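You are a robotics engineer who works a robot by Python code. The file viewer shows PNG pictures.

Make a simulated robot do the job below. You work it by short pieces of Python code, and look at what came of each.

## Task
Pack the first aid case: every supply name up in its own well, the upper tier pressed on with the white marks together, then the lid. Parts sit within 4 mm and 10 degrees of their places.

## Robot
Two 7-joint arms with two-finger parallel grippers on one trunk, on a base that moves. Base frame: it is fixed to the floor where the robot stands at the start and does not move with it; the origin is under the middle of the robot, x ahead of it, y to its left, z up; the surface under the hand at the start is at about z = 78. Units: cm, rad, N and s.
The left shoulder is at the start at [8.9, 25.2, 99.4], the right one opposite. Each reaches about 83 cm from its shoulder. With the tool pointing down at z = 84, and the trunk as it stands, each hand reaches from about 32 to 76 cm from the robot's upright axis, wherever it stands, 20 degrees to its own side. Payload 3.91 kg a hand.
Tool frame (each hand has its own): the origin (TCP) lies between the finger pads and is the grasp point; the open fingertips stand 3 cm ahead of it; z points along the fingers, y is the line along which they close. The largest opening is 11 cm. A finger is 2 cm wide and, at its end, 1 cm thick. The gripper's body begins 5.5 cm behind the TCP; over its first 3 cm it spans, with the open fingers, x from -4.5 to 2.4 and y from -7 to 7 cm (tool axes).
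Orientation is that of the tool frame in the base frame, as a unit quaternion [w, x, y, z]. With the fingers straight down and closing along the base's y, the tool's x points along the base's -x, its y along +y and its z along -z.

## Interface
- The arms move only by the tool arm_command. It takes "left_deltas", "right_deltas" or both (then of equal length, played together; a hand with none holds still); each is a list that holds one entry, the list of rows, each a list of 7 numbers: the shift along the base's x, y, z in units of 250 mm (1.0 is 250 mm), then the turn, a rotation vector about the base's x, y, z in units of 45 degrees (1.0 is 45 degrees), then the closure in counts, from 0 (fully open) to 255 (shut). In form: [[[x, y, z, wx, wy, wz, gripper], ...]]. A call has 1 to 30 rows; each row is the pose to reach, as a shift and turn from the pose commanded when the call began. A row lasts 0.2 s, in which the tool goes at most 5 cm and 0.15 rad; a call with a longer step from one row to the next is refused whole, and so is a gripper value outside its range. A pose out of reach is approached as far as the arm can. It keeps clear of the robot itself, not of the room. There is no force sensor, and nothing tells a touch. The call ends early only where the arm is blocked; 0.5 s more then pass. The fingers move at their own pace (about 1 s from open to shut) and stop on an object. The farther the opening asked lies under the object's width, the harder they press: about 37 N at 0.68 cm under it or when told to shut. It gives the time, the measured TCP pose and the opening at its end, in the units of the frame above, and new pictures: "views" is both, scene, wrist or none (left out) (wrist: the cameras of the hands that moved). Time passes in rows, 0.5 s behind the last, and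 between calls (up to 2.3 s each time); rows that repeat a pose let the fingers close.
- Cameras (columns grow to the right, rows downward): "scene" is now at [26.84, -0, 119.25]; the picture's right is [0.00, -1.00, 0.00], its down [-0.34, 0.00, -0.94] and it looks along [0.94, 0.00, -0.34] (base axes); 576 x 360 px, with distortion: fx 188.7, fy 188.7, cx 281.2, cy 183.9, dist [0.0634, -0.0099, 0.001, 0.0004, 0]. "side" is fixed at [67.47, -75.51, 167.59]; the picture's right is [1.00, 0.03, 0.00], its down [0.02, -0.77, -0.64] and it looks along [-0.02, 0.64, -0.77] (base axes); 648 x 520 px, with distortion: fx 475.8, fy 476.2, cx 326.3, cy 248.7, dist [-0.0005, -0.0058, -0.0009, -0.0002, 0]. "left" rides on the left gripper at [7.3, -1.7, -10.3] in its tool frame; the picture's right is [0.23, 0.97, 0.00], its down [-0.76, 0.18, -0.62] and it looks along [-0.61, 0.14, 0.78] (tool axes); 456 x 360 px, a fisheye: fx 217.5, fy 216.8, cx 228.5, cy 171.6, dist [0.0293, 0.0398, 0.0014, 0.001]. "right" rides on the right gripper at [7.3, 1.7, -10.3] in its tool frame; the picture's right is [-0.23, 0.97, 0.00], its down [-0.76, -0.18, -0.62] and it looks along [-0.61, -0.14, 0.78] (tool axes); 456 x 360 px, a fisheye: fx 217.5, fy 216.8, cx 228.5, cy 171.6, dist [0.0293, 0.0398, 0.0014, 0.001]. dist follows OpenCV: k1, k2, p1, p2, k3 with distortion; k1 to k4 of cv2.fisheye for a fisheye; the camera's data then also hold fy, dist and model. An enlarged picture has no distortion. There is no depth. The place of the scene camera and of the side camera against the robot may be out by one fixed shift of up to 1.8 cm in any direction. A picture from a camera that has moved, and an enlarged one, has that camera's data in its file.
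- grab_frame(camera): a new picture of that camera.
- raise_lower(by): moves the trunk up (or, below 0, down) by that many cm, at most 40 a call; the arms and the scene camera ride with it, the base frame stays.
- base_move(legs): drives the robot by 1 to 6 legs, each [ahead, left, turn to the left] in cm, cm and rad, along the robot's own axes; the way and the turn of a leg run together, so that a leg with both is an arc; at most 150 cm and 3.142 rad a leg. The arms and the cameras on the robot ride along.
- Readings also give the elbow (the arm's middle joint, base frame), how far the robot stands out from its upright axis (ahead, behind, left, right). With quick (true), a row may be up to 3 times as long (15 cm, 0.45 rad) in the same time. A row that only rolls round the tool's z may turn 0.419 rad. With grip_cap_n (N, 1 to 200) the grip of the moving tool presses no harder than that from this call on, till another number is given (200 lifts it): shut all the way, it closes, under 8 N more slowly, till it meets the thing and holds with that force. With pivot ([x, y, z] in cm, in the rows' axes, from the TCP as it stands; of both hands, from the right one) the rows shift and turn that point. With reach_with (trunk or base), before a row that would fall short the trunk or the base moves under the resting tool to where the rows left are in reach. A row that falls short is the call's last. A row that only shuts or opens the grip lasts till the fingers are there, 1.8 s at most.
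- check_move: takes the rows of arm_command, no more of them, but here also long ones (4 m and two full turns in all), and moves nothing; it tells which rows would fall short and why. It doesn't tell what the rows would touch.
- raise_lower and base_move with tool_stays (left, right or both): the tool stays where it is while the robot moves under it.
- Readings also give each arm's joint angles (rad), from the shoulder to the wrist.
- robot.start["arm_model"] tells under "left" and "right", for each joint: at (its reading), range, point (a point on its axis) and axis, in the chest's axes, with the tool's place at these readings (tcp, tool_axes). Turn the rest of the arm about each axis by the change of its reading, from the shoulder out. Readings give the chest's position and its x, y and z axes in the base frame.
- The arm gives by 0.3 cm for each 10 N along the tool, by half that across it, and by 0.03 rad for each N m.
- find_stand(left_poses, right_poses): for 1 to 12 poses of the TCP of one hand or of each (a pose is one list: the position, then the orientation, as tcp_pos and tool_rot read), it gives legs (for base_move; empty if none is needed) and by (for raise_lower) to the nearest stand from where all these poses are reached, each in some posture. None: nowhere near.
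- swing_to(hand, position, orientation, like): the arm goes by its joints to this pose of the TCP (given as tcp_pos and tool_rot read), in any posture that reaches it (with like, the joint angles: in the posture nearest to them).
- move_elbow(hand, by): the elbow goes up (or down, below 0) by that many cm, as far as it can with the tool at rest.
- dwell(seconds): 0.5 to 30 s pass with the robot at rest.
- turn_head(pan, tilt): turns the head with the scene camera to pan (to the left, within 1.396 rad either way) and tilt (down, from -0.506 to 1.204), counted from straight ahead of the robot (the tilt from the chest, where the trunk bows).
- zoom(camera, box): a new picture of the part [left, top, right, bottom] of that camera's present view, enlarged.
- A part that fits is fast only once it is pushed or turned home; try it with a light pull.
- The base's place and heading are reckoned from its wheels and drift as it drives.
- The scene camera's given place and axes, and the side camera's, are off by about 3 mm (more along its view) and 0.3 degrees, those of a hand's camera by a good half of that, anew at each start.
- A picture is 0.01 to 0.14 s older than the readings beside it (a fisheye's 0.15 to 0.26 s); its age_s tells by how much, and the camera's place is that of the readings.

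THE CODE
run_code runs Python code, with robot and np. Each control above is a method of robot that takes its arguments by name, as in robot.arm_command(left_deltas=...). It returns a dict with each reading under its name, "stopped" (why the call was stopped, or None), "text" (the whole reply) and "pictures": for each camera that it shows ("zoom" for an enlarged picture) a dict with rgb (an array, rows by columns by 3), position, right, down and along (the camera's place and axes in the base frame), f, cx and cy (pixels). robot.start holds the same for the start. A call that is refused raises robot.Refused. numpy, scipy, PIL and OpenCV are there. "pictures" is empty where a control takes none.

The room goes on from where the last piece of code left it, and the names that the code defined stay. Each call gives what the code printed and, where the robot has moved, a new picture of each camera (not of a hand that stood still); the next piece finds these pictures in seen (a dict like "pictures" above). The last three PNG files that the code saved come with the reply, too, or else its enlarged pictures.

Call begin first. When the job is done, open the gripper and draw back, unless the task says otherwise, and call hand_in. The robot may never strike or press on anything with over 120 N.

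Request:
begin()

```text
The code runs in /workdir/runs/start0.
time_s: 0.0
left_tcp_pos: [35.47, 35.08, 108.77]
left_tool_rot: [-0.001, -0.001, 1.0, 0.0]
left_gripper_width: 11.0
left_joint angles: [0.654, 2.164, 0.569, 1.984, 2.367, -1.773, 0.672]
left_elbow: [11.15, 51.69, 119.38]
right_tcp_pos: [36.12, -4.88, 111.75]
right_tool_rot: [0.0, -0.001, 1.0, 0.0]
right_gripper_width: 10.99
right_joint angles: [2.697, 0.284, -1.124, 1.723, -0.951, 2.011, -1.45]
right_elbow: [36.74, -31.97, 116.2]
trunk travel left (down, up): [-25.3, 26.2]
robot x, y, heading: [-0.12, -0.47, 0.004]
stands out: [44.5, 32.1, 60.0, 38.8]
chest position: [7.25, -0.01, 100.56]
chest axes: [[0.8083, 0.0, -0.5888], [0.0, 1.0, 0.0], [0.5888, 0.0, 0.8083]]
head pan, tilt: [0.0, 0.351]
at 0 s; pictures: scene, right, left, side
```

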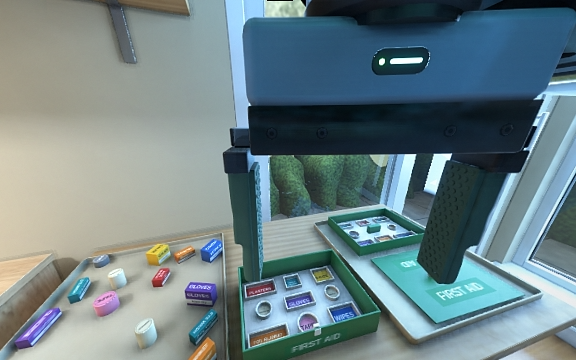

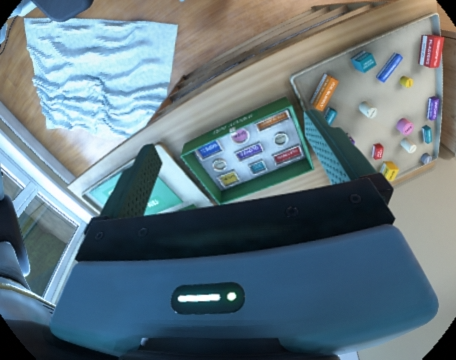

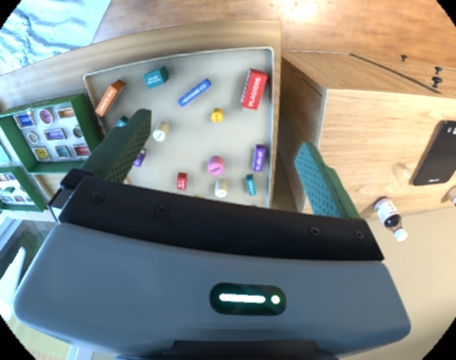

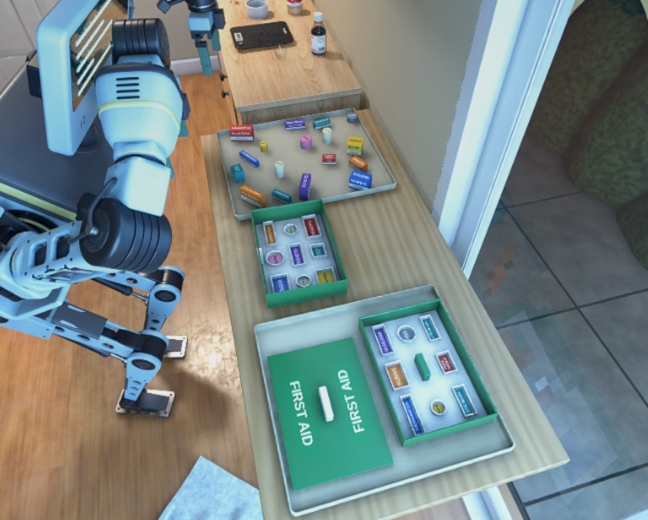

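```python
print(robot.start.keys())
print(robot.start['text'])
import json
print(robot.start['arm_model'])
from PIL import Image
def save(img,name):
    Image.fromarray(img).save(name)
r=robot.zoom(camera='side',box=[210,100,410,230]); save(r['pictures']['zoom']['rgb'],'z1.png')
print({k:v for k,v in r['pictures']['zoom'].items() if k!='rgb'}, r['pictures']['zoom']['rgb'].shape)
r=robot.zoom(camera='side',box=[235,190,365,315]); save(r['pictures']['zoom']['rgb'],'z2.png')
r=robot.zoom(camera='side',box=[345,285,515,460]); save(r['pictures']['zoom']['rgb'],'z3.png')
```

```text
dict_keys(['stopped', 'text', 'time_s', 'left_tcp_pos', 'left_tool_rot', 'left_gripper_width', 'left_joint angles', 'left_elbow', 'right_tcp_pos', 'right_tool_rot', 'right_gripper_width', 'right_joint angles', 'right_elbow', 'trunk travel left (down, up)', 'robot x, y, heading', 'stands out', 'chest position', 'chest axes', 'head pan, tilt', 'pictures', 'arm_model'])
time_s: 0.0
left_tcp_pos: [35.47, 35.08, 108.77]
left_tool_rot: [-0.001, -0.001, 1.0, 0.0]
left_gripper_width: 11.0
left_joint angles: [0.654, 2.164, 0.569, 1.984, 2.367, -1.773, 0.672]
left_elbow: [11.15, 51.69, 119.38]
right_tcp_pos: [36.12, -4.88, 111.75]
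right_tool_rot: [0.0, -0.001, 1.0, 0.0]
right_gripper_width: 10.99
right_joint angles: [2.697, 0.284, -1.124, 1.723, -0.951, 2.011, -1.45]
right_elbow: [36.74, -31.97, 116.2]
trunk travel left (down, up): [-25.3, 26.2]
robot x, y, heading: [-0.12, -0.47, 0.004]
stands out: [44.5, 32.1, 60.0, 38.8]
chest position: [7.25, -0.01, 100.56]
chest axes: [[0.8083, 0.0, -0.5888], [0.0, 1.0, 0.0], [0.5888, 0.0, 0.8083]]
head pan, tilt: [0.0, 0.351]
{'left': {'at': [0.65432, 2.16491, 0.56828, 1.98479, 2.36684, -1.77395, 0.67248], 'range': [[-1.15192, 2.96706], [-0.40143, 2.56563], [-2.56563, 2.56563], [0.03491, 2.51327], [-2.86234, 2.86234], [-2.00713, 2.00713], [-3.00197, 3.00197]], 'point': [[2.0, 18.2, 0.0], [2.0, 25.2, 0.0], [-1.4, 33.47, 4.43], [-8.14, 51.87, 17.38], [-3.68, 47.8, 25.69], [6.78, 35.07, 38.54], [10.02, 35.07, 34.1]], 'axis': [[0.0, -1.0, 0.0], [0.7935, 0.0, 0.6086], [0.3406, -0.8287, -0.4442], [0.8521, 0.4717, -0.2266], [-0.5008, 0.6091, -0.6149], [-0.5026, -0.7831, -0.3664], [-0.5892, 0.0001, 0.808]], 'slides': [False, False, False, False, False, False, False], 'tcp': [17.98, 35.07, 23.19], 'tool_axes': [[-0.808, -0.0012, -0.5892], [-0.0009, 1.0, -0.0008], [0.5892, -0.0001, -0.808]]}, 'right': {'at': [2.69618, 0.28466, -1.12469, 1.72194, -0.95033, 2.00975, -1.44985], 'range': [[-1.15192, 2.96706], [-0.40143, 2.56563], [-2.56563, 2.56563], [0.03491, 2.51327], [-2.86234, 2.86234], [-2.00713, 2.00713], [-3.00197, 3.00197]], 'point': [[2.0, -18.2, 0.0], [2.0, -25.2, 0.0], [6.13, -28.0, 8.65], [14.92, -31.95, 30.07], [12.68, -23.56, 35.57], [5.59, -4.79, 41.4], [8.84, -4.79, 36.96]], 'axis': [[0.0, -1.0, 0.0], [0.9025, 0.0, -0.4308], [0.4134, -0.2808, 0.8662], [-0.8663, -0.4141, 0.2793], [-0.3393, 0.8983, 0.2793], [-0.8019, -0.121, -0.5851], [0.5894, 0.0007, -0.8079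]], 'slides': [False, False, False, False, False, False, False], 'tcp': [16.79, -4.78, 26.05], 'tool_axes': [[-0.8079, -0.0003, -0.5894], [-0.0006, 1.0, 0.0004], [0.5894, 0.0007, -0.8079]]}}
{'position': array([ 67.47, -75.51, 167.59]), 'right': array([0.9997, 0.0255, 0.    ]), 'down': array([ 0.0196, -0.7669, -0.6415]), 'along': array([-0.0164,  0.6413, -0.7671]), 'f': 1541.6, 'cx': 376.6, 'cy': 530.6, 'age_s': 0.042} (520, 648, 3)
at 0 s; pictures: z1.png, z2.png, z3.png
```

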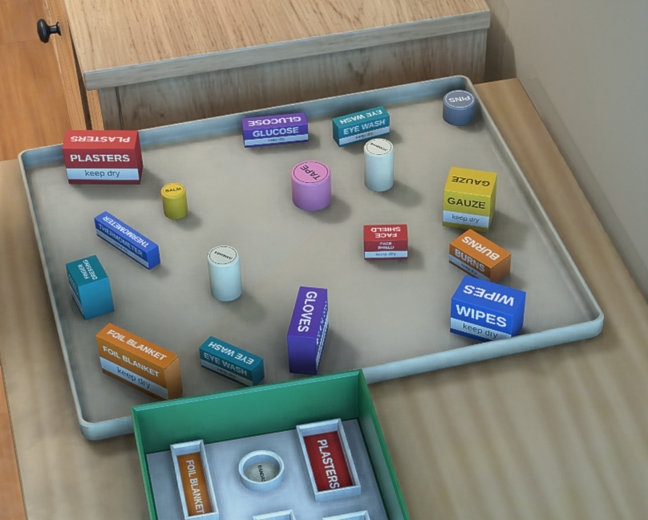

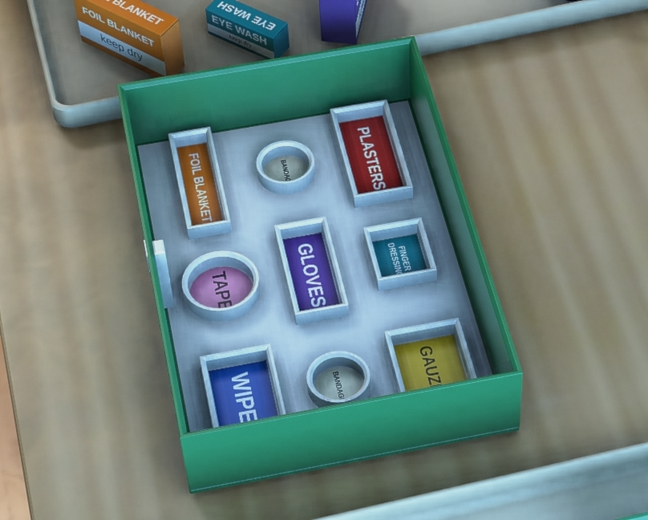

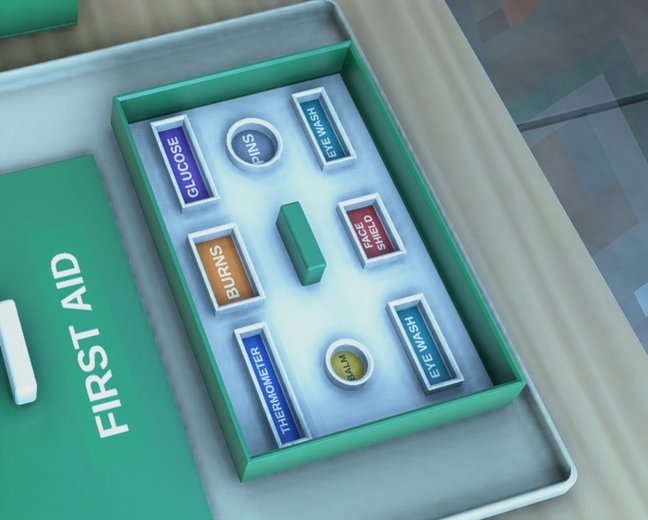

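```python
import cv2, time
from scipy.spatial.transform import Rotation as Rot
for k,v in robot.start['pictures'].items():
    print(k,{a:b for a,b in v.items() if a!='rgb'})
def camR(p): return np.array([p['right'],p['down'],p['along']],float)
def Kd(p):
    return np.array([[p['f'],0,p['cx']],[0,p.get('fy',p['f']),p['cy']],[0,0,1.]]), np.array(p.get('dist',[0,0,0,0,0]),float)
def isfish(p): return 'fish' in str(p.get('model',''))
def ray(p,uv):
    uv=np.array(uv,float).reshape(-1,1,2); K,d=Kd(p)
    if isfish(p): n=cv2.fisheye.undistortPoints(uv,K,d[:4])
    else: n=cv2.undistortPoints(uv,K,d)
    n=n.reshape(-1,2); v=np.c_[n,np.ones(len(n))]@camR(p)
    return v/np.linalg.norm(v,axis=1,keepdims=True)
def onz(p,uv,z):
    v=ray(p,uv); o=np.array(p['position'],float); t=(z-o[2])/v[:,2]
    out=o+v*t[:,None]
    return out[0] if np.ndim(uv)==1 else out
def proj(p,P):
    P=np.array(P,float); c=(P.reshape(-1,3)-np.array(p['position']))@camR(p).T; K,d=Kd(p)
    if isfish(p): uv,_=cv2.fisheye.projectPoints(c.reshape(-1,1,3),np.zeros(3),np.zeros(3),K,d[:4])
    else: uv,_=cv2.projectPoints(c.reshape(-1,1,3),np.zeros(3),np.zeros(3),K,d)
    uv=uv.reshape(-1,2)
    return uv[0] if P.ndim==1 else uv
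def tri(obs):
    A=np.zeros((3,3));b=np.zeros(3)
    for p,uv in obs:
        v=ray(p,uv)[0]; M=np.eye(3)-np.outer(v,v); A+=M; b+=M@np.array(p['position'])
    X=np.linalg.solve(A,b)
    res=[np.linalg.norm(np.cross(X-np.array(p['position']),ray(p,uv)[0])) for p,uv in obs]
    return X,np.round(res,2)
np.set_printoptions(precision=2,suppress=True,linewidth=160)
S=robot.start['pictures']['side']
for n,uv in dict(case=(299,255),tier=(422,367),lid=(325,403),pl=(241,132),pins=(352,118),wipes=(360,180),foil=(252,196),tabl1=(568,461),tabl2=(201,137),t3=(370,110)).items(): print(n,onz(S,uv,80))
r=robot.zoom(camera='side',box=[245,300,415,500]); save(r['pictures']['zoom']['rgb'],'z1.png')
r=robot.zoom(camera='scene',box=[310,190,550,340]); save(r['pictures']['zoom']['rgb'],'z2.png')
r=robot.zoom(camera='scene',box=[220,235,400,360]); save(r['pictures']['zoom']['rgb'],'z3.png')
```

```text
scene {'position': array([ 26.84,  -0.  , 119.25]), 'right': array([ 0., -1.,  0.]), 'down': array([-0.3429,  0.    , -0.9394]), 'along': array([ 0.9394,  0.    , -0.3429]), 'f': 188.7, 'cx': 281.2, 'cy': 183.9, 'fy': 188.7, 'dist': array([ 0.0634, -0.0099,  0.001 ,  0.0004,  0.    ]), 'model': 'radial', 'age_s': 0.05}
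right {'position': array([ 29.06,  -3.16, 122.04]), 'right': array([2.269e-01, 9.739e-01, 3.000e-04]), 'down': array([ 0.7619, -0.1777,  0.6228]), 'along': array([ 0.6066, -0.1411, -0.7824]), 'f': 217.5, 'cx': 228.5, 'cy': 171.6, 'fy': 216.8, 'dist': array([0.0293, 0.0398, 0.0014, 0.001 ]), 'model': 'fisheye', 'age_s': 0.173}
left {'position': array([ 28.21,  33.5 , 118.98]), 'right': array([-2.280e-01,  9.737e-01, -2.000e-04]), 'down': array([0.7616, 0.1785, 0.6231]), 'along': array([ 0.6066,  0.1418, -0.7822]), 'f': 217.5, 'cx': 228.5, 'cy': 171.6, 'fy': 216.8, 'dist': array([0.0293, 0.0398, 0.0014, 0.001 ]), 'model': 'fisheye', 'age_s': 0.22}
side {'position': array([ 67.47, -75.51, 167.59]), 'right': array([0.9997, 0.0255, 0.    ]), 'down': array([ 0.0196, -0.7669, -0.6415]), 'along': array([-0.0164,  0.6413, -0.7671]), 'f': 475.8, 'cx': 326.3, 'cy': 248.7, 'fy': 476.2, 'dist': array([-0.0005, -0.0058, -0.0009, -0.0002,  0.    ]), 'model': 'radial', 'age_s': 0.042}
case [59.17 -4.4  80.  ]
tier [ 85.4  -32.43  80.  ]
lid [ 66.32 -40.26  80.  ]
pl [38.71 42.88 80.  ]
pins [72.24 50.88 80.  ]
wipes [74.17 22.35 80.  ]
foil [45.5  15.35 80.  ]
tabl1 [109.15 -49.65  80.  ]
tabl2 [27.12 40.14 80.  ]
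t3 [77.99 55.32 80.  ]
at 0 s; pictures: z1.png, z2.png, z3.png
```

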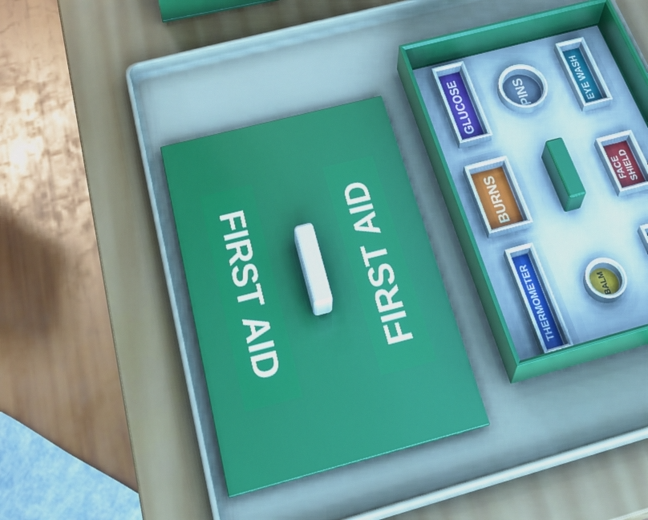

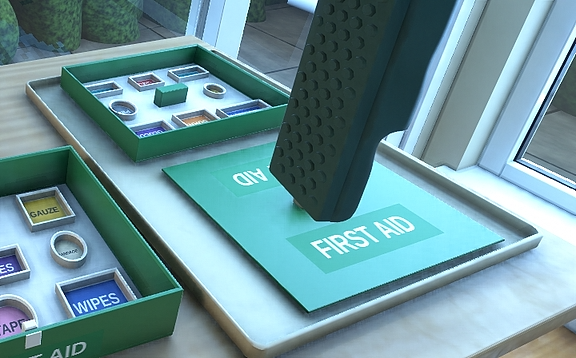

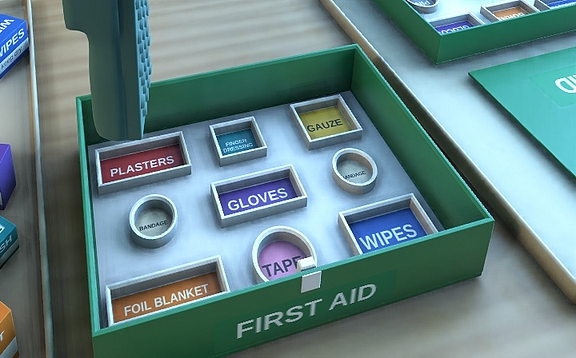

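```python
for n,uv in dict(foot1=(172,402),foot1b=(118,402),foot2=(186,347)).items(): print(n,onz(S,uv,1))
for n,uv in dict(e1=(201,137),e2=(262,519),e3=(568,461),e4=(370,110),e5=(236,370)).items(): print(n,onz(S,uv,77))
r=robot.zoom(camera='left',box=[70,30,300,215]); save(r['pictures']['zoom']['rgb'],'z1.png')
print({k:v for k,v in r['pictures']['zoom'].items() if k!='rgb'}, r['pictures']['zoom']['rgb'].shape)
r=robot.zoom(camera='right',box=[170,85,320,210]); save(r['pictures']['zoom']['rgb'],'z2.png')
print({k:v for k,v in r['pictures']['zoom'].items() if k!='rgb'}, r['pictures']['zoom']['rgb'].shape)
print(r['text'])
r=robot.zoom(camera='side',box=[0,150,260,470]); save(r['pictures']['zoom']['rgb'],'z3.png')
```

```text
foot1 [10.25 -9.52  1.  ]
foot1b [ -9.18 -10.04   1.  ]
foot2 [10.58 12.5   1.  ]
e1 [25.74 44.1  77.  ]
e2 [ 56.23 -59.38  77.  ]
e3 [110.57 -48.76  77.  ]
e4 [78.35 59.8  77.  ]
e5 [ 47.88 -32.59  77.  ]
{'position': array([ 28.21,  33.5 , 118.98]), 'right': array([-0.23,  0.97, -0.  ]), 'down': array([0.76, 0.18, 0.62]), 'along': array([ 0.61,  0.14, -0.78]), 'f': 330.3, 'cx': 327.4, 'cy': 335.1, 'age_s': 0.22} (456, 456, 3)
{'position': array([ 29.06,  -3.16, 122.04]), 'right': array([0.23, 0.97, 0.  ]), 'down': array([ 0.76, -0.18,  0.62]), 'along': array([ 0.61, -0.14, -0.78]), 'f': 603.5, 'cx': 174.1, 'cy': 304.6, 'age_s': 0.173} (456, 456, 3)
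2.77 times; it has an f, cx and cy of its own
at 0 s; pictures: z1.png, z2.png, z3.png
```

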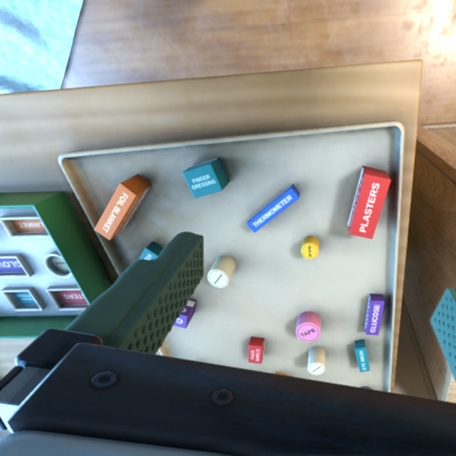

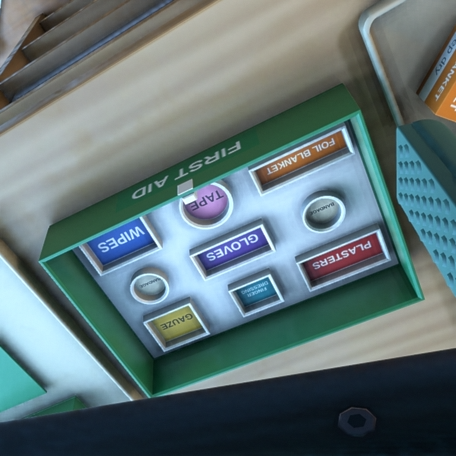

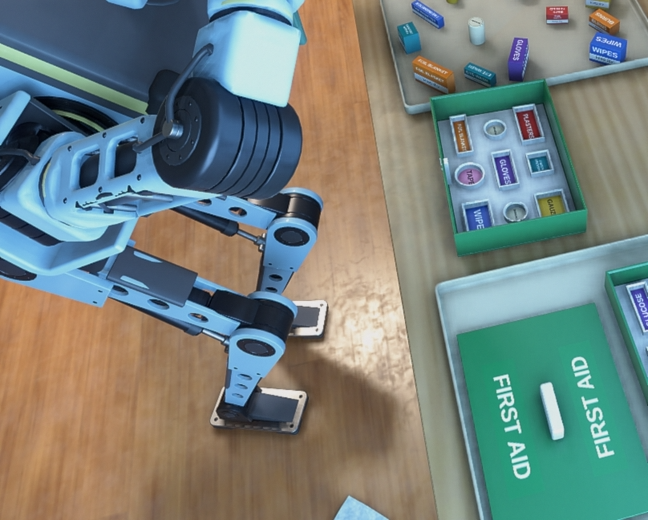

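```python
ST=dict(robot.start)
def upd(r):
    for k,v in r.items():
        if k not in('pictures',): ST[k]=v
    return r
def q2R(q): return Rot.from_quat([q[1],q[2],q[3],q[0]]).as_matrix()
def R2q(R):
    q=Rot.from_matrix(R).as_quat(); return [float(q[3]),float(q[0]),float(q[1]),float(q[2])]
R0=np.diag([-1.,1,-1])
def Rz(a): return Rot.from_rotvec([0,0,a]).as_matrix()
def Rdown(yaw,tilt=0,roll=0):
    # tilt>0: fingers point forward (away from the camera side)
    return Rz(yaw)@Rot.from_rotvec([0,-tilt,0]).as_matrix()@Rot.from_rotvec([roll,0,0]).as_matrix()@R0
def pose(h): return np.array(ST[h+'_tcp_pos'],float), q2R(ST[h+'_tool_rot'])
def yawof(R): return np.arctan2(-R[0,1],R[1,1])
GR={'left':0,'right':0}
def w2g(w): return float(np.clip(255*(1-w/11.),0,255))
def mkrows(h,pos,R=None,g=None,step=3.0,astep=0.12,hold=0,frm=None):
    p0,Rc=pose(h) if frm is None else frm
    d=np.array(pos,float)-p0 if pos is not None else np.zeros(3)
    rv=Rot.from_matrix(R@Rc.T).as_rotvec() if R is not None else np.zeros(3)
    n=int(max(1,np.ceil(np.linalg.norm(d)/step),np.ceil(np.linalg.norm(rv)/astep)))
    g=GR[h] if g is None else g
    rows=[[*(d*i/n/25),*(rv*i/n/(np.pi/4)),g] for i in range(1,n+1)]
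    rows+= [rows[-1]]*hold
    return [[float(x) for x in r] for r in rows]
def chk(h,pos,R=None):
    r=robot.check_move(**{h+'_deltas':[mkrows(h,pos,R,step=400,astep=7)]}); return r['text']
def show(h):
    p,R=pose(h); print(h,'pos',p,'yaw %.1f'%np.degrees(yawof(R)),'z',np.round(R[:,2],3).tolist(),'w',ST[h+'_gripper_width'],'q',ST[h+'_joint angles'],'elb',ST[h+'_elbow'])
TH=0.287
def W(u,v,z=0): return np.array([u*np.cos(TH)-v*np.sin(TH),u*np.sin(TH)+v*np.cos(TH),z])
def UV(P): return np.array([P[0]*np.cos(TH)+P[1]*np.sin(TH),-P[0]*np.sin(TH)+P[1]*np.cos(TH),*P[2:]])
print(chk('left',W(55,15,100),Rdown(TH)))
print(chk('left',W(72,15,100),Rdown(TH)))
print(chk('left',W(84,28,84),Rdown(TH)))
print(chk('right',W(56,-21,102),Rdown(TH)))
print(chk('right',W(72,-56,95),Rdown(TH)))
for n,uv in dict(c1=(201,457),c2=(260,490),c3=(160,519)).items(): print(n,onz(S,uv,0),UV(onz(S,uv,0)))
print(robot.find_stand(left_poses=[[*W(84,28,84),*R2q(Rdown(TH))],[*W(48,1,84),*R2q(Rdown(TH))],[*W(55,-30,84),*R2q(Rdown(TH))]])['text'])
print(robot.find_stand(right_poses=[[*W(78,-65,84),*R2q(Rdown(TH))],[*W(78,-45,84),*R2q(Rdown(TH))],[*W(55,-21,84),*R2q(Rdown(TH))]])['text'])
```

```text
every row is in reach
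every row is in reach
left hand would fall short: row 1 (row 1: joint 2 at its end (1 is at the shoulder); short by 6.4 cm and 0.035 rad; no clear posture reaches the last pose from here; it does with the base 10.0 cm ahead and 0.0 to the left; it does with the tool turned by [0.14, -0.506, 0.0] rad about the base axes; with reach_with the robot looks for a place from which the rows are in reach)
every row is in reach
right hand would fall short: row 1 (row 1: joint 7 at its end (1 is at the shoulder); short by 19.5 cm and 0.087 rad; no clear posture reaches the last pose from here; it does with the base 20.0 cm ahead and 0.0 to the left; with reach_with the robot looks for a place from which the rows are in reach)
c1 [ 24.09 -27.78   0.  ] [ 15.24 -33.46   0.  ]
c2 [ 45.1  -37.42   0.  ] [ 32.66 -48.65   0.  ]
c3 [ 14.87 -46.54   0.  ] [  1.09 -48.84   0.  ]
legs: [[7.5, 0.0, 0.0], [0.0, 0.0, -0.262]]
by: -10.0
legs: [[15.0, -30.0, 0.0], [0.0, 0.0, 1.047]]
by: 0.0
at 0 s; pictures: scene, side
```

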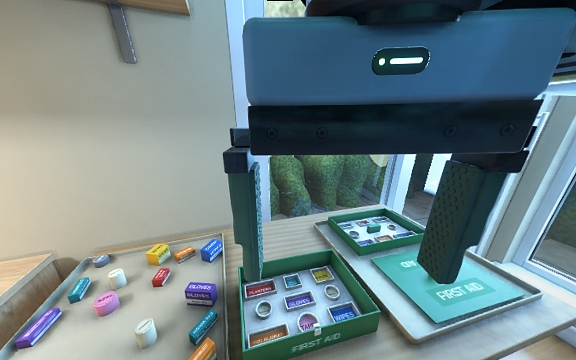

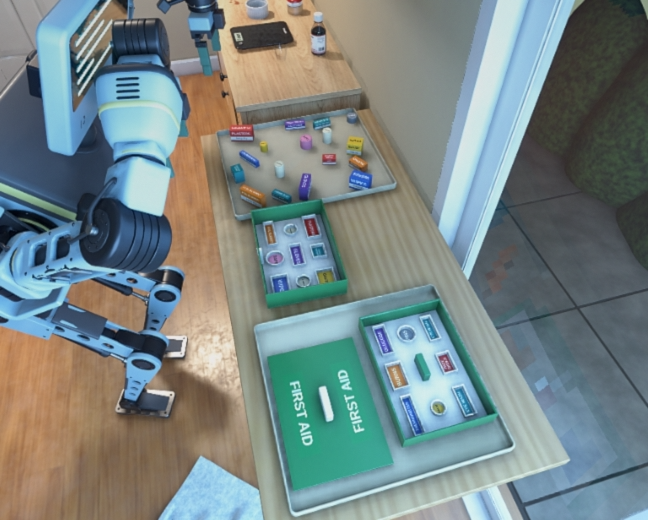

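```python
def send(h,rows,views='none',**kw):
    r=None
    for i in range(0,len(rows),30):
        part=rows[i:i+30]
        if i>0:
            b=np.array(rows[i-1]); Rb=Rot.from_rotvec(b[3:6]*np.pi/4)
            part=[[*(np.array(x[:3])-b[:3]),*((Rot.from_rotvec(np.array(x[3:6])*np.pi/4)*Rb.inv()).as_rotvec()/(np.pi/4)),x[6]] for x in part]
            part=[[float(y) for y in x] for x in part]
        r=upd(robot.arm_command(**{h+'_deltas':[part]},views=views,**kw))
        GR[h]=part[-1][6]
        if r['stopped']:
            print('STOPPED',r['stopped']); break
    return r
def move(h,pos,R=None,g=None,step=3.0,astep=0.12,hold=0,**kw):
    r=send(h,mkrows(h,pos,R,g,step,astep,hold),**kw)
    return r
r=move('left',W(57,15,104),Rdown(TH)); print(r['text'])
r=move('right',W(60,-21,104),Rdown(TH)); show('left'); show('right')
r=upd(robot.turn_head(pan=0.2,tilt=0.8))
```

```text
time_s: 1.7
left_tcp_pos: [50.47, 30.31, 103.81]
left_tool_rot: [0.003, -0.144, 0.99, 0.003]
left_gripper_width: 11.0
left_joint angles: [0.105, 2.409, 0.778, 1.648, 2.264, -1.569, 0.895]
left_elbow: [24.04, 45.78, 121.04]
right_tcp_pos: [36.12, -4.89, 111.75]
right_tool_rot: [0.0, -0.001, 1.0, 0.0]
right_gripper_width: 10.99
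right_joint angles: [2.697, 0.284, -1.126, 1.723, -0.951, 2.009, -1.45]
right_elbow: [36.74, -31.97, 116.2]
left joints allow a turn about the tool's z of: [4.014, -2.269]
trunk travel left (down, up): [-25.3, 26.2]
robot x, y, heading: [-0.12, -0.47, 0.004]
stands out: [55.5, 32.1, 54.0, 38.8]
chest position: [7.24, -0.02, 100.57]
chest axes: [[0.8084, 0.0001, -0.5886], [-0.0001, 1.0, 0.0001], [0.5886, -0.0001, 0.8084]]
head pan, tilt: [0.0, 0.351]
left pos [ 50.46  30.31 103.82] yaw 16.4 z [0.007, 0.005, -1.0] w 11.0 q [0.103, 2.407, 0.777, 1.653, 2.264, -1.566, 0.895] elb [23.77, 45.92, 121.12]
right pos [ 63.41  -3.09 103.83] yaw 16.6 z [-0.006, -0.003, -1.0] w 10.99 q [2.585, -0.099, -1.504, 0.538, -1.386, 1.916, -2.749] elb [39.12, -18.57, 112.42]
at 5 s; pictures: scene, right, left, side
```

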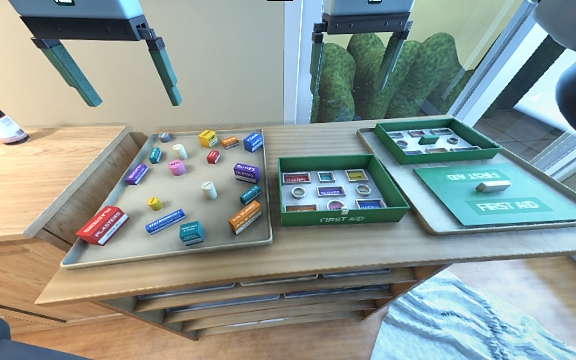

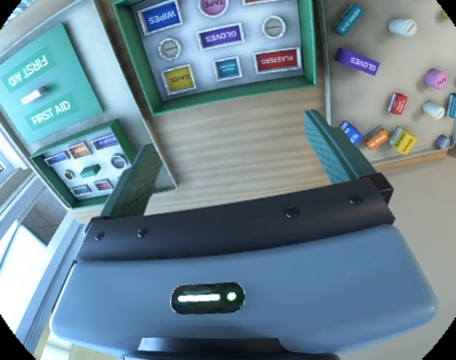

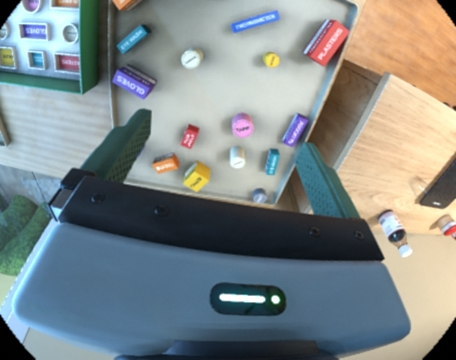

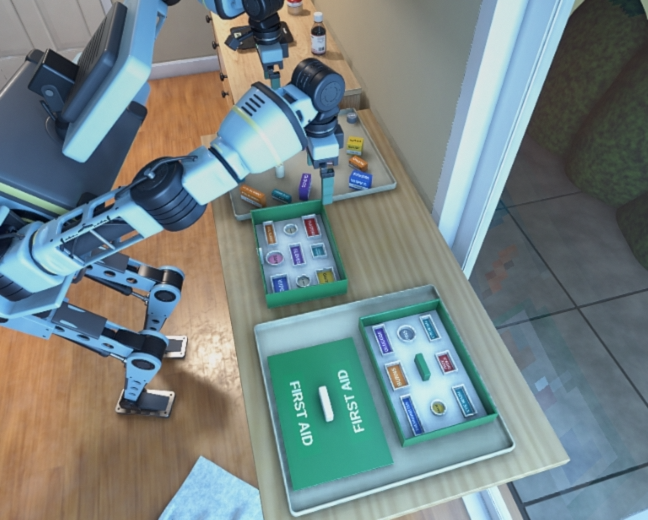

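```python
def frame(cam): return robot.grab_frame(camera=cam)['pictures'][cam]
def shot(cam,C,rad,fr=None,minbox=76):
    fr=frame(cam) if fr is None else fr
    H,Wd=fr['rgb'].shape[:2]
    a=np.linspace(0,2*np.pi,16,endpoint=False)
    uv=proj(fr,np.array(C)+rad*np.c_[np.cos(a),np.sin(a),0*a])
    lo=uv.min(0);hi=uv.max(0); c=(lo+hi)/2; s=max((hi-lo).max(),minbox)
    s=min(s,H-1)
    x0=np.clip(c[0]-s/2,0,Wd-s); y0=np.clip(c[1]-s/2,0,H-s)
    box=[int(round(x0)),int(round(y0)),int(round(x0+s)),int(round(y0+s))]
    p=robot.zoom(camera=cam,box=box)['pictures']['zoom']; p=dict(p); p['cam']=cam
    if cam in('left','right'): p['tool']=pose(cam)
    return p
def ortho(p,C,size,n=600,ang=None):
    # picture up = direction ang (default table depth)
    ang=TH if ang is None else ang
    su,sv=(size,size) if np.isscalar(size) else size
    k=n/max(su,sv); h=int(su*k); w=int(sv*k)
    yy,xx=np.mgrid[0:h,0:w]
    du=-(yy-(h-1)/2)/k; dv=-(xx-(w-1)/2)/k
    P=np.stack([C[0]+du*np.cos(ang)-dv*np.sin(ang),C[1]+du*np.sin(ang)+dv*np.cos(ang),np.full(du.shape,C[2])],-1).reshape(-1,3)
    if 'dist' in p and np.any(np.array(p['dist'])!=0): uv=proj(p,P)
    else:
        c=(P-np.array(p['position']))@camR(p).T; uv=c[:,:2]/c[:,2:]*p['f']+[p['cx'],p['cy']]
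    uv=uv.reshape(h,w,2).astype(np.float32)
    return cv2.remap(p['rgb'],uv[...,0],uv[...,1],cv2.INTER_CUBIC),k
def grid(img,k,C,step=2):
    img=img.copy(); h,w=img.shape[:2]; u0,v0=UV(C)[:2]
    for u in np.arange(np.ceil((u0-h/2/k)/step)*step,u0+h/2/k,step):
        y=int(round((h-1)/2-(u-u0)*k)); cv2.line(img,(0,y),(8,y),(255,255,0),1); cv2.putText(img,'%g'%u,(10,y+4),0,0.35,(255,255,0),1)
    for v in np.arange(np.ceil((v0-w/2/k)/step)*step,v0+w/2/k,step):
        x=int(round((w-1)/2-(v-v0)*k)); cv2.line(img,(x,0),(x,8),(255,255,0),1); cv2.putText(img,'%g'%v,(x-8,20),0,0.35,(255,255,0),1)
    return img
A1=shot('right',W(56,-21,80),17); save(A1['rgb'],'z1.png')
A2=shot('left',W(66,14,82),22); save(A2['rgb'],'z2.png')
im,k=ortho(A2,W(66,14,82),44,800); save(grid(im,k,W(66,14,82)),'z3.png')
print({a:b for a,b in A1.items() if a!='rgb'})
```

```text
{'position': array([ 55.89,  -3.65, 114.21]), 'right': array([-0.06,  1.  , -0.  ]), 'down': array([0.78, 0.04, 0.62]), 'along': array([ 0.62,  0.03, -0.78]), 'f': 345.0, 'cx': 240.0, 'cy': 371.0, 'age_s': 0.191, 'cam': 'right', 'tool': (array([ 63.4 ,  -3.08, 103.86]), array([[-0.96, -0.28, -0.  ],
       [-0.28,  0.96, -0.  ],
       [ 0.  , -0.  , -1.  ]]))}
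at 5 s; pictures: z1.png, z2.png, z3.png
```

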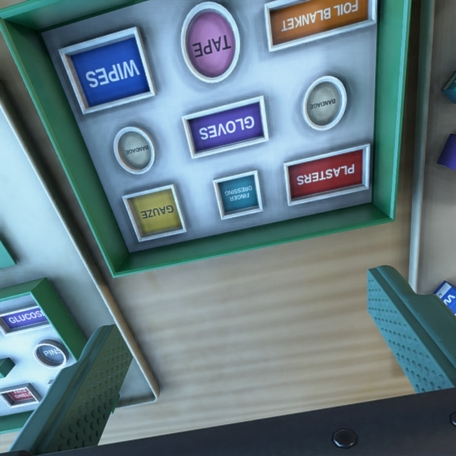

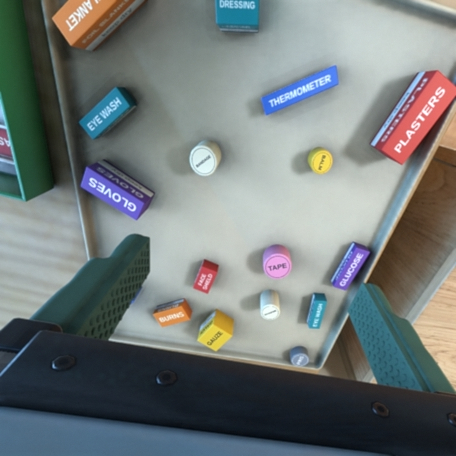

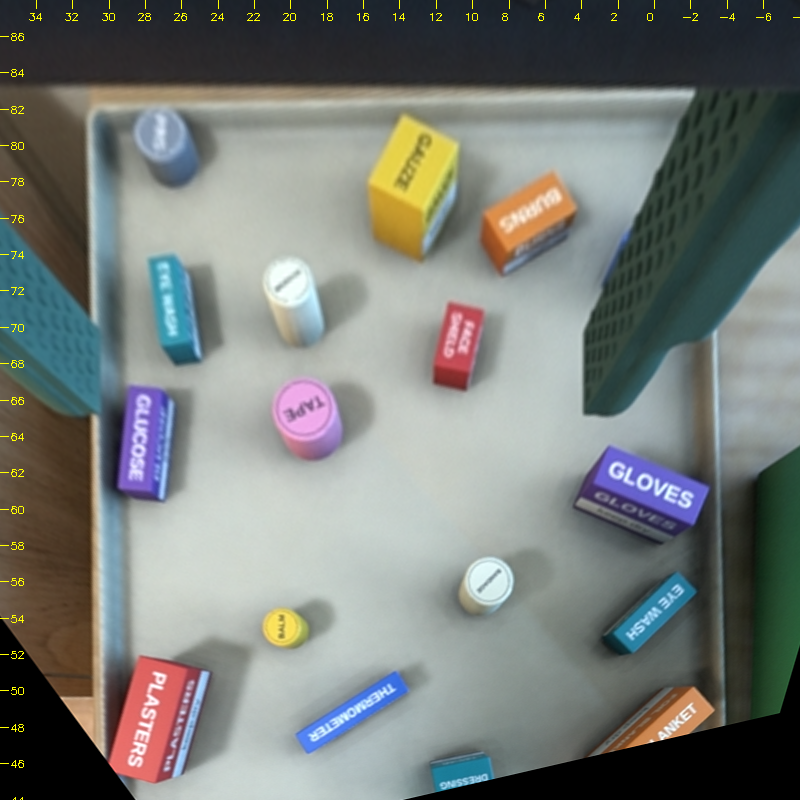

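```python
def onplane(p,uv,n,d):
    v=ray(p,uv)[0];o=np.array(p['position']);n=np.array(n,float);t=(d-o@n)/(v@n);return o+t*v
Sd=frame('side')
print('kneeR front',onplane(Sd,(167,313),[0,1,0],-11),'kneeL',onplane(Sd,(185,279),[0,1,0],11))
upd(robot.turn_head(pan=0.0,tilt=1.2))
Sc=frame('scene')
save(cv2.resize(Sc['rgb'],None,fx=2,fy=2,interpolation=cv2.INTER_CUBIC),'z1.png')
im,k=ortho(Sc,W(35,-20,0),130,800); save(grid(im,k,W(35,-20,0),10),'z2.png')
print({a:b for a,b in Sc.items() if a!='rgb'})
```

```text
kneeR front [ 24.98 -11.    63.49] kneeL [21.31 11.   48.08]
{'position': array([ 22.04,   0.01, 111.61]), 'right': array([ 0., -1.,  0.]), 'down': array([-0.93, -0.  , -0.36]), 'along': array([ 0.36,  0.  , -0.93]), 'f': 188.7, 'cx': 281.2, 'cy': 183.9, 'fy': 188.7, 'dist': array([ 0.06, -0.01,  0.  ,  0.  ,  0.  ]), 'model': 'radial', 'age_s': 0.04}
at 7 s; pictures: scene, side, z1.png, z2.png
```

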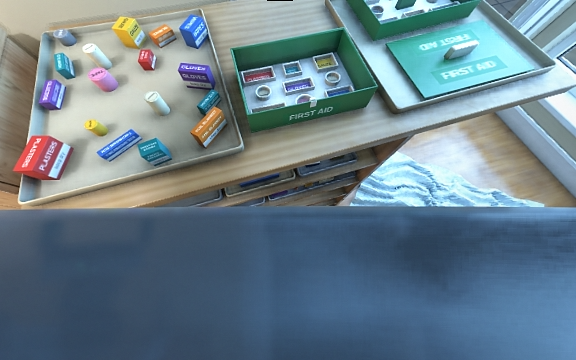

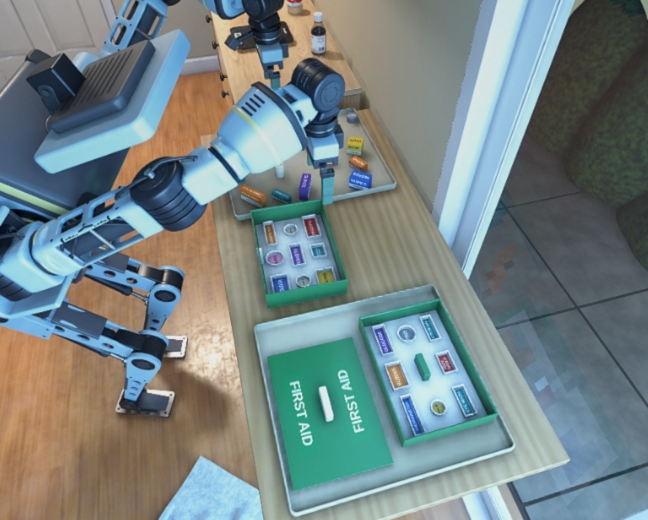

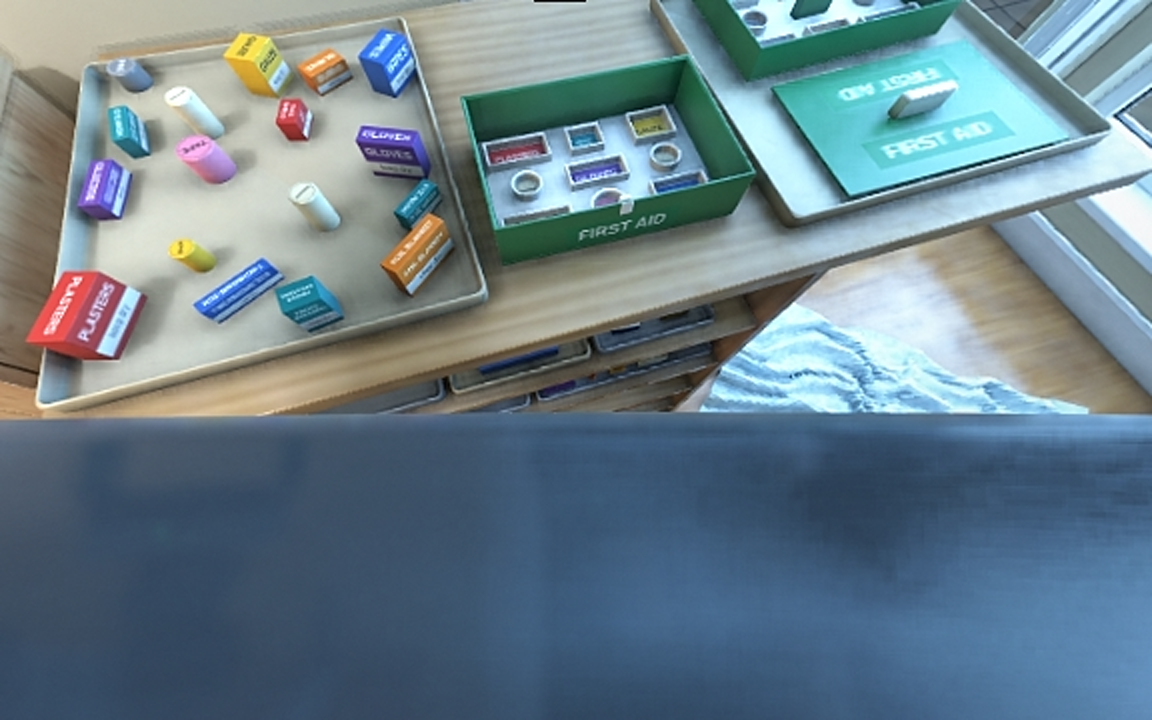

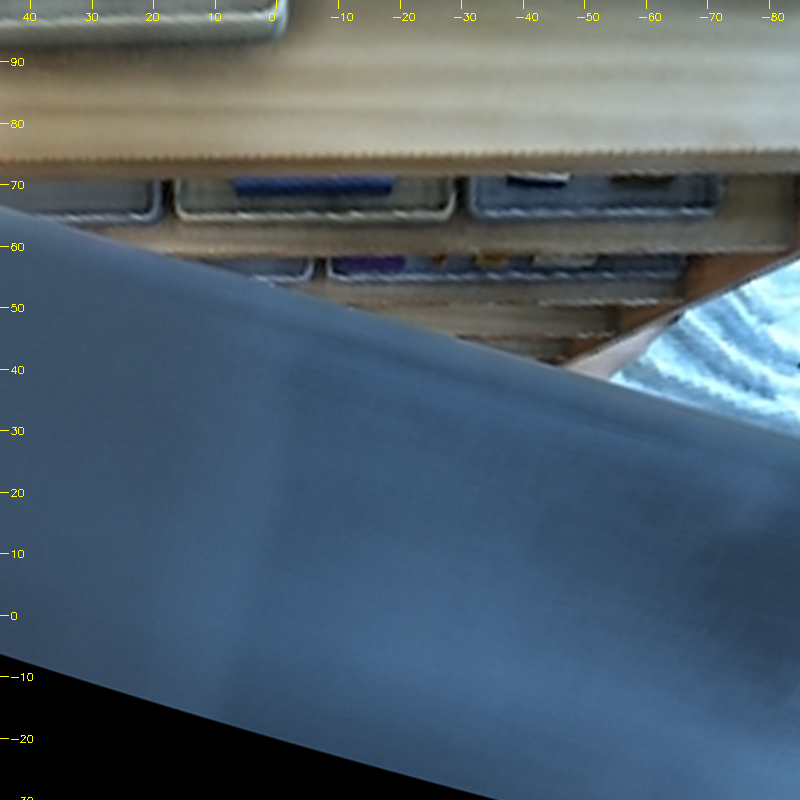

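```python
upd(robot.turn_head(pan=0.1,tilt=0.85))
r=upd(robot.raise_lower(by=-8,tool_stays='both')); print(r['text'])
```

```text
time_s: 9.2
left_tcp_pos: [50.48, 30.31, 103.79]
left_tool_rot: [0.004, -0.143, 0.99, 0.002]
left_gripper_width: 11.0
left_joint angles: [0.166, 2.417, 0.813, 1.6, 2.288, -1.646, 0.887]
left_elbow: [23.83, 45.52, 118.2]
right_tcp_pos: [63.44, -3.07, 103.83]
right_tool_rot: [-0.001, -0.143, 0.99, 0.0]
right_gripper_width: 10.99
right_joint angles: [2.679, -0.164, -1.515, 0.393, -1.372, 1.97, -2.819]
right_elbow: [38.76, -16.77, 110.53]
right hand out of reach, approached as far as the arm can: row 1
trunk travel left (down, up): [-22.0, 29.4]
robot x, y, heading: [-0.12, -0.47, 0.004]
stands out: [68.5, 32.3, 53.7, 31.5]
chest position: [7.92, -0.05, 97.5]
chest axes: [[0.7904, 0.0, -0.6126], [0.0, 1.0, 0.0001], [0.6126, -0.0001, 0.7904]]
head pan, tilt: [0.099, 0.85]
at 9 s; pictures: scene, side
```

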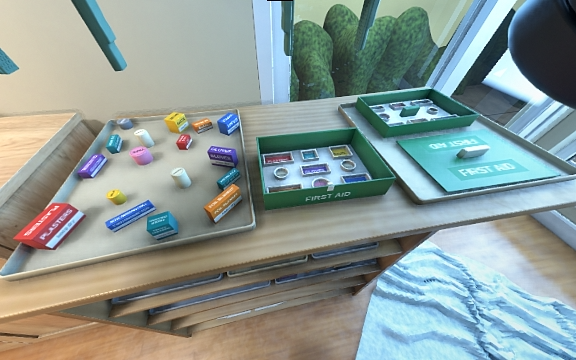

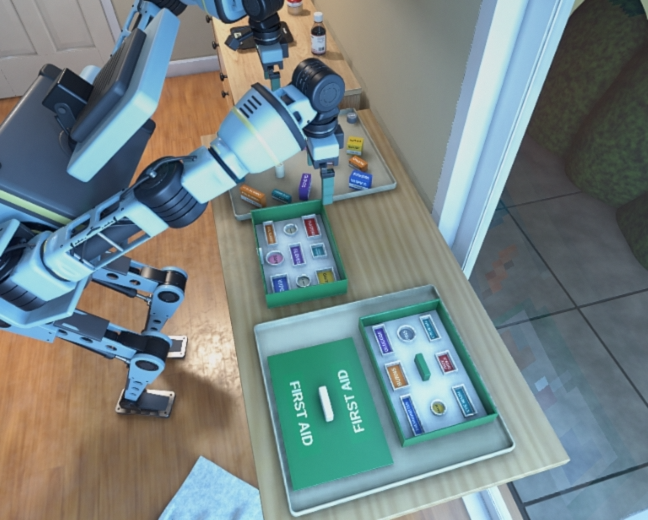

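```python
r=upd(robot.raise_lower(by=3.2,tool_stays='both')); print(ST['chest position'],ST['trunk travel left (down, up)'])
AM=robot.start['arm_model']
def fk_chest(h,q):
    m=AM[h]; R=np.eye(3); t=np.zeros(3); pts=[];axs=[]
    for i in range(7):
        p=np.array(m['point'][i]);a=np.array(m['axis'][i]);a=a/np.linalg.norm(a)
        pts.append(R@p+t); axs.append(R@a)
        Ri=Rot.from_rotvec(a*(q[i]-m['at'][i])).as_matrix()
        t=R@(p-Ri@p)+t; R=R@Ri
    return R@np.array(m['tcp'])+t, R@np.array(m['tool_axes']).T, np.array(pts), np.array(axs)
def chest(): return np.array(ST['chest position']),np.array(ST['chest axes']).T
def fk(h,q,ch=None):
    c,Rc=chest() if ch is None else ch
    p,R,pts,axs=fk_chest(h,q); return Rc@p+c,Rc@R,pts@Rc.T+c,axs@Rc.T
for h in('left','right'):
    p,R,pts,axs=fk(h,ST[h+'_joint angles']); print(p,pose(h)[0],Rot.from_matrix(R@pose(h)[1].T).as_rotvec(),pts[3],pts[5])
Sd=frame('side')
for n,uv in dict(glu=(382,339),pins=(406,332),eye1=(429,327),burns=(398,374),face=(447,362),therm=(412,414),balm=(438,407),eye2=(464,399),handle=(422,365),lidh=(325,403),casec=(297,255)).items(): print(n,UV(onz(Sd,uv,79.5)))
B1=shot('right',W(70,-56,80),17); save(B1['rgb'],'z1.png')
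im,k=ortho(B1,W(70,-56,79.5),36,700); save(grid(im,k,W(70,-56,79.5)),'z2.png')
```

```text
[7.24, -0.0, 100.58] [-25.2, 26.2]
[ 50.44  30.35 103.76] [ 50.35  30.38 103.84] [ 0.  0. -0.] [ 23.96  45.93 120.81] [ 50.48  30.26 122.76]
[ 63.37  -3.19 103.76] [ 63.4   -3.07 103.78] [-0. -0. -0.] [ 39.08 -18.86 112.17] [ 63.44  -3.13 122.76]
glu [ 67.25 -47.04  79.5 ]
pins [ 72.68 -46.78  79.5 ]
eye1 [ 77.84 -46.91  79.5 ]
burns [ 67.73 -55.24  79.5 ]
face [ 78.18 -55.37  79.5 ]
therm [ 67.45 -63.45  79.5 ]
balm [ 72.69 -63.47  79.5 ]
eye2 [ 78.12 -63.31  79.5 ]
handle [ 73.06 -54.67  79.5 ]
lidh [ 52.27 -57.19  79.5 ]
casec [ 55.11 -20.44  79.5 ]
at 10 s; pictures: scene, side, z1.png, z2.png
```

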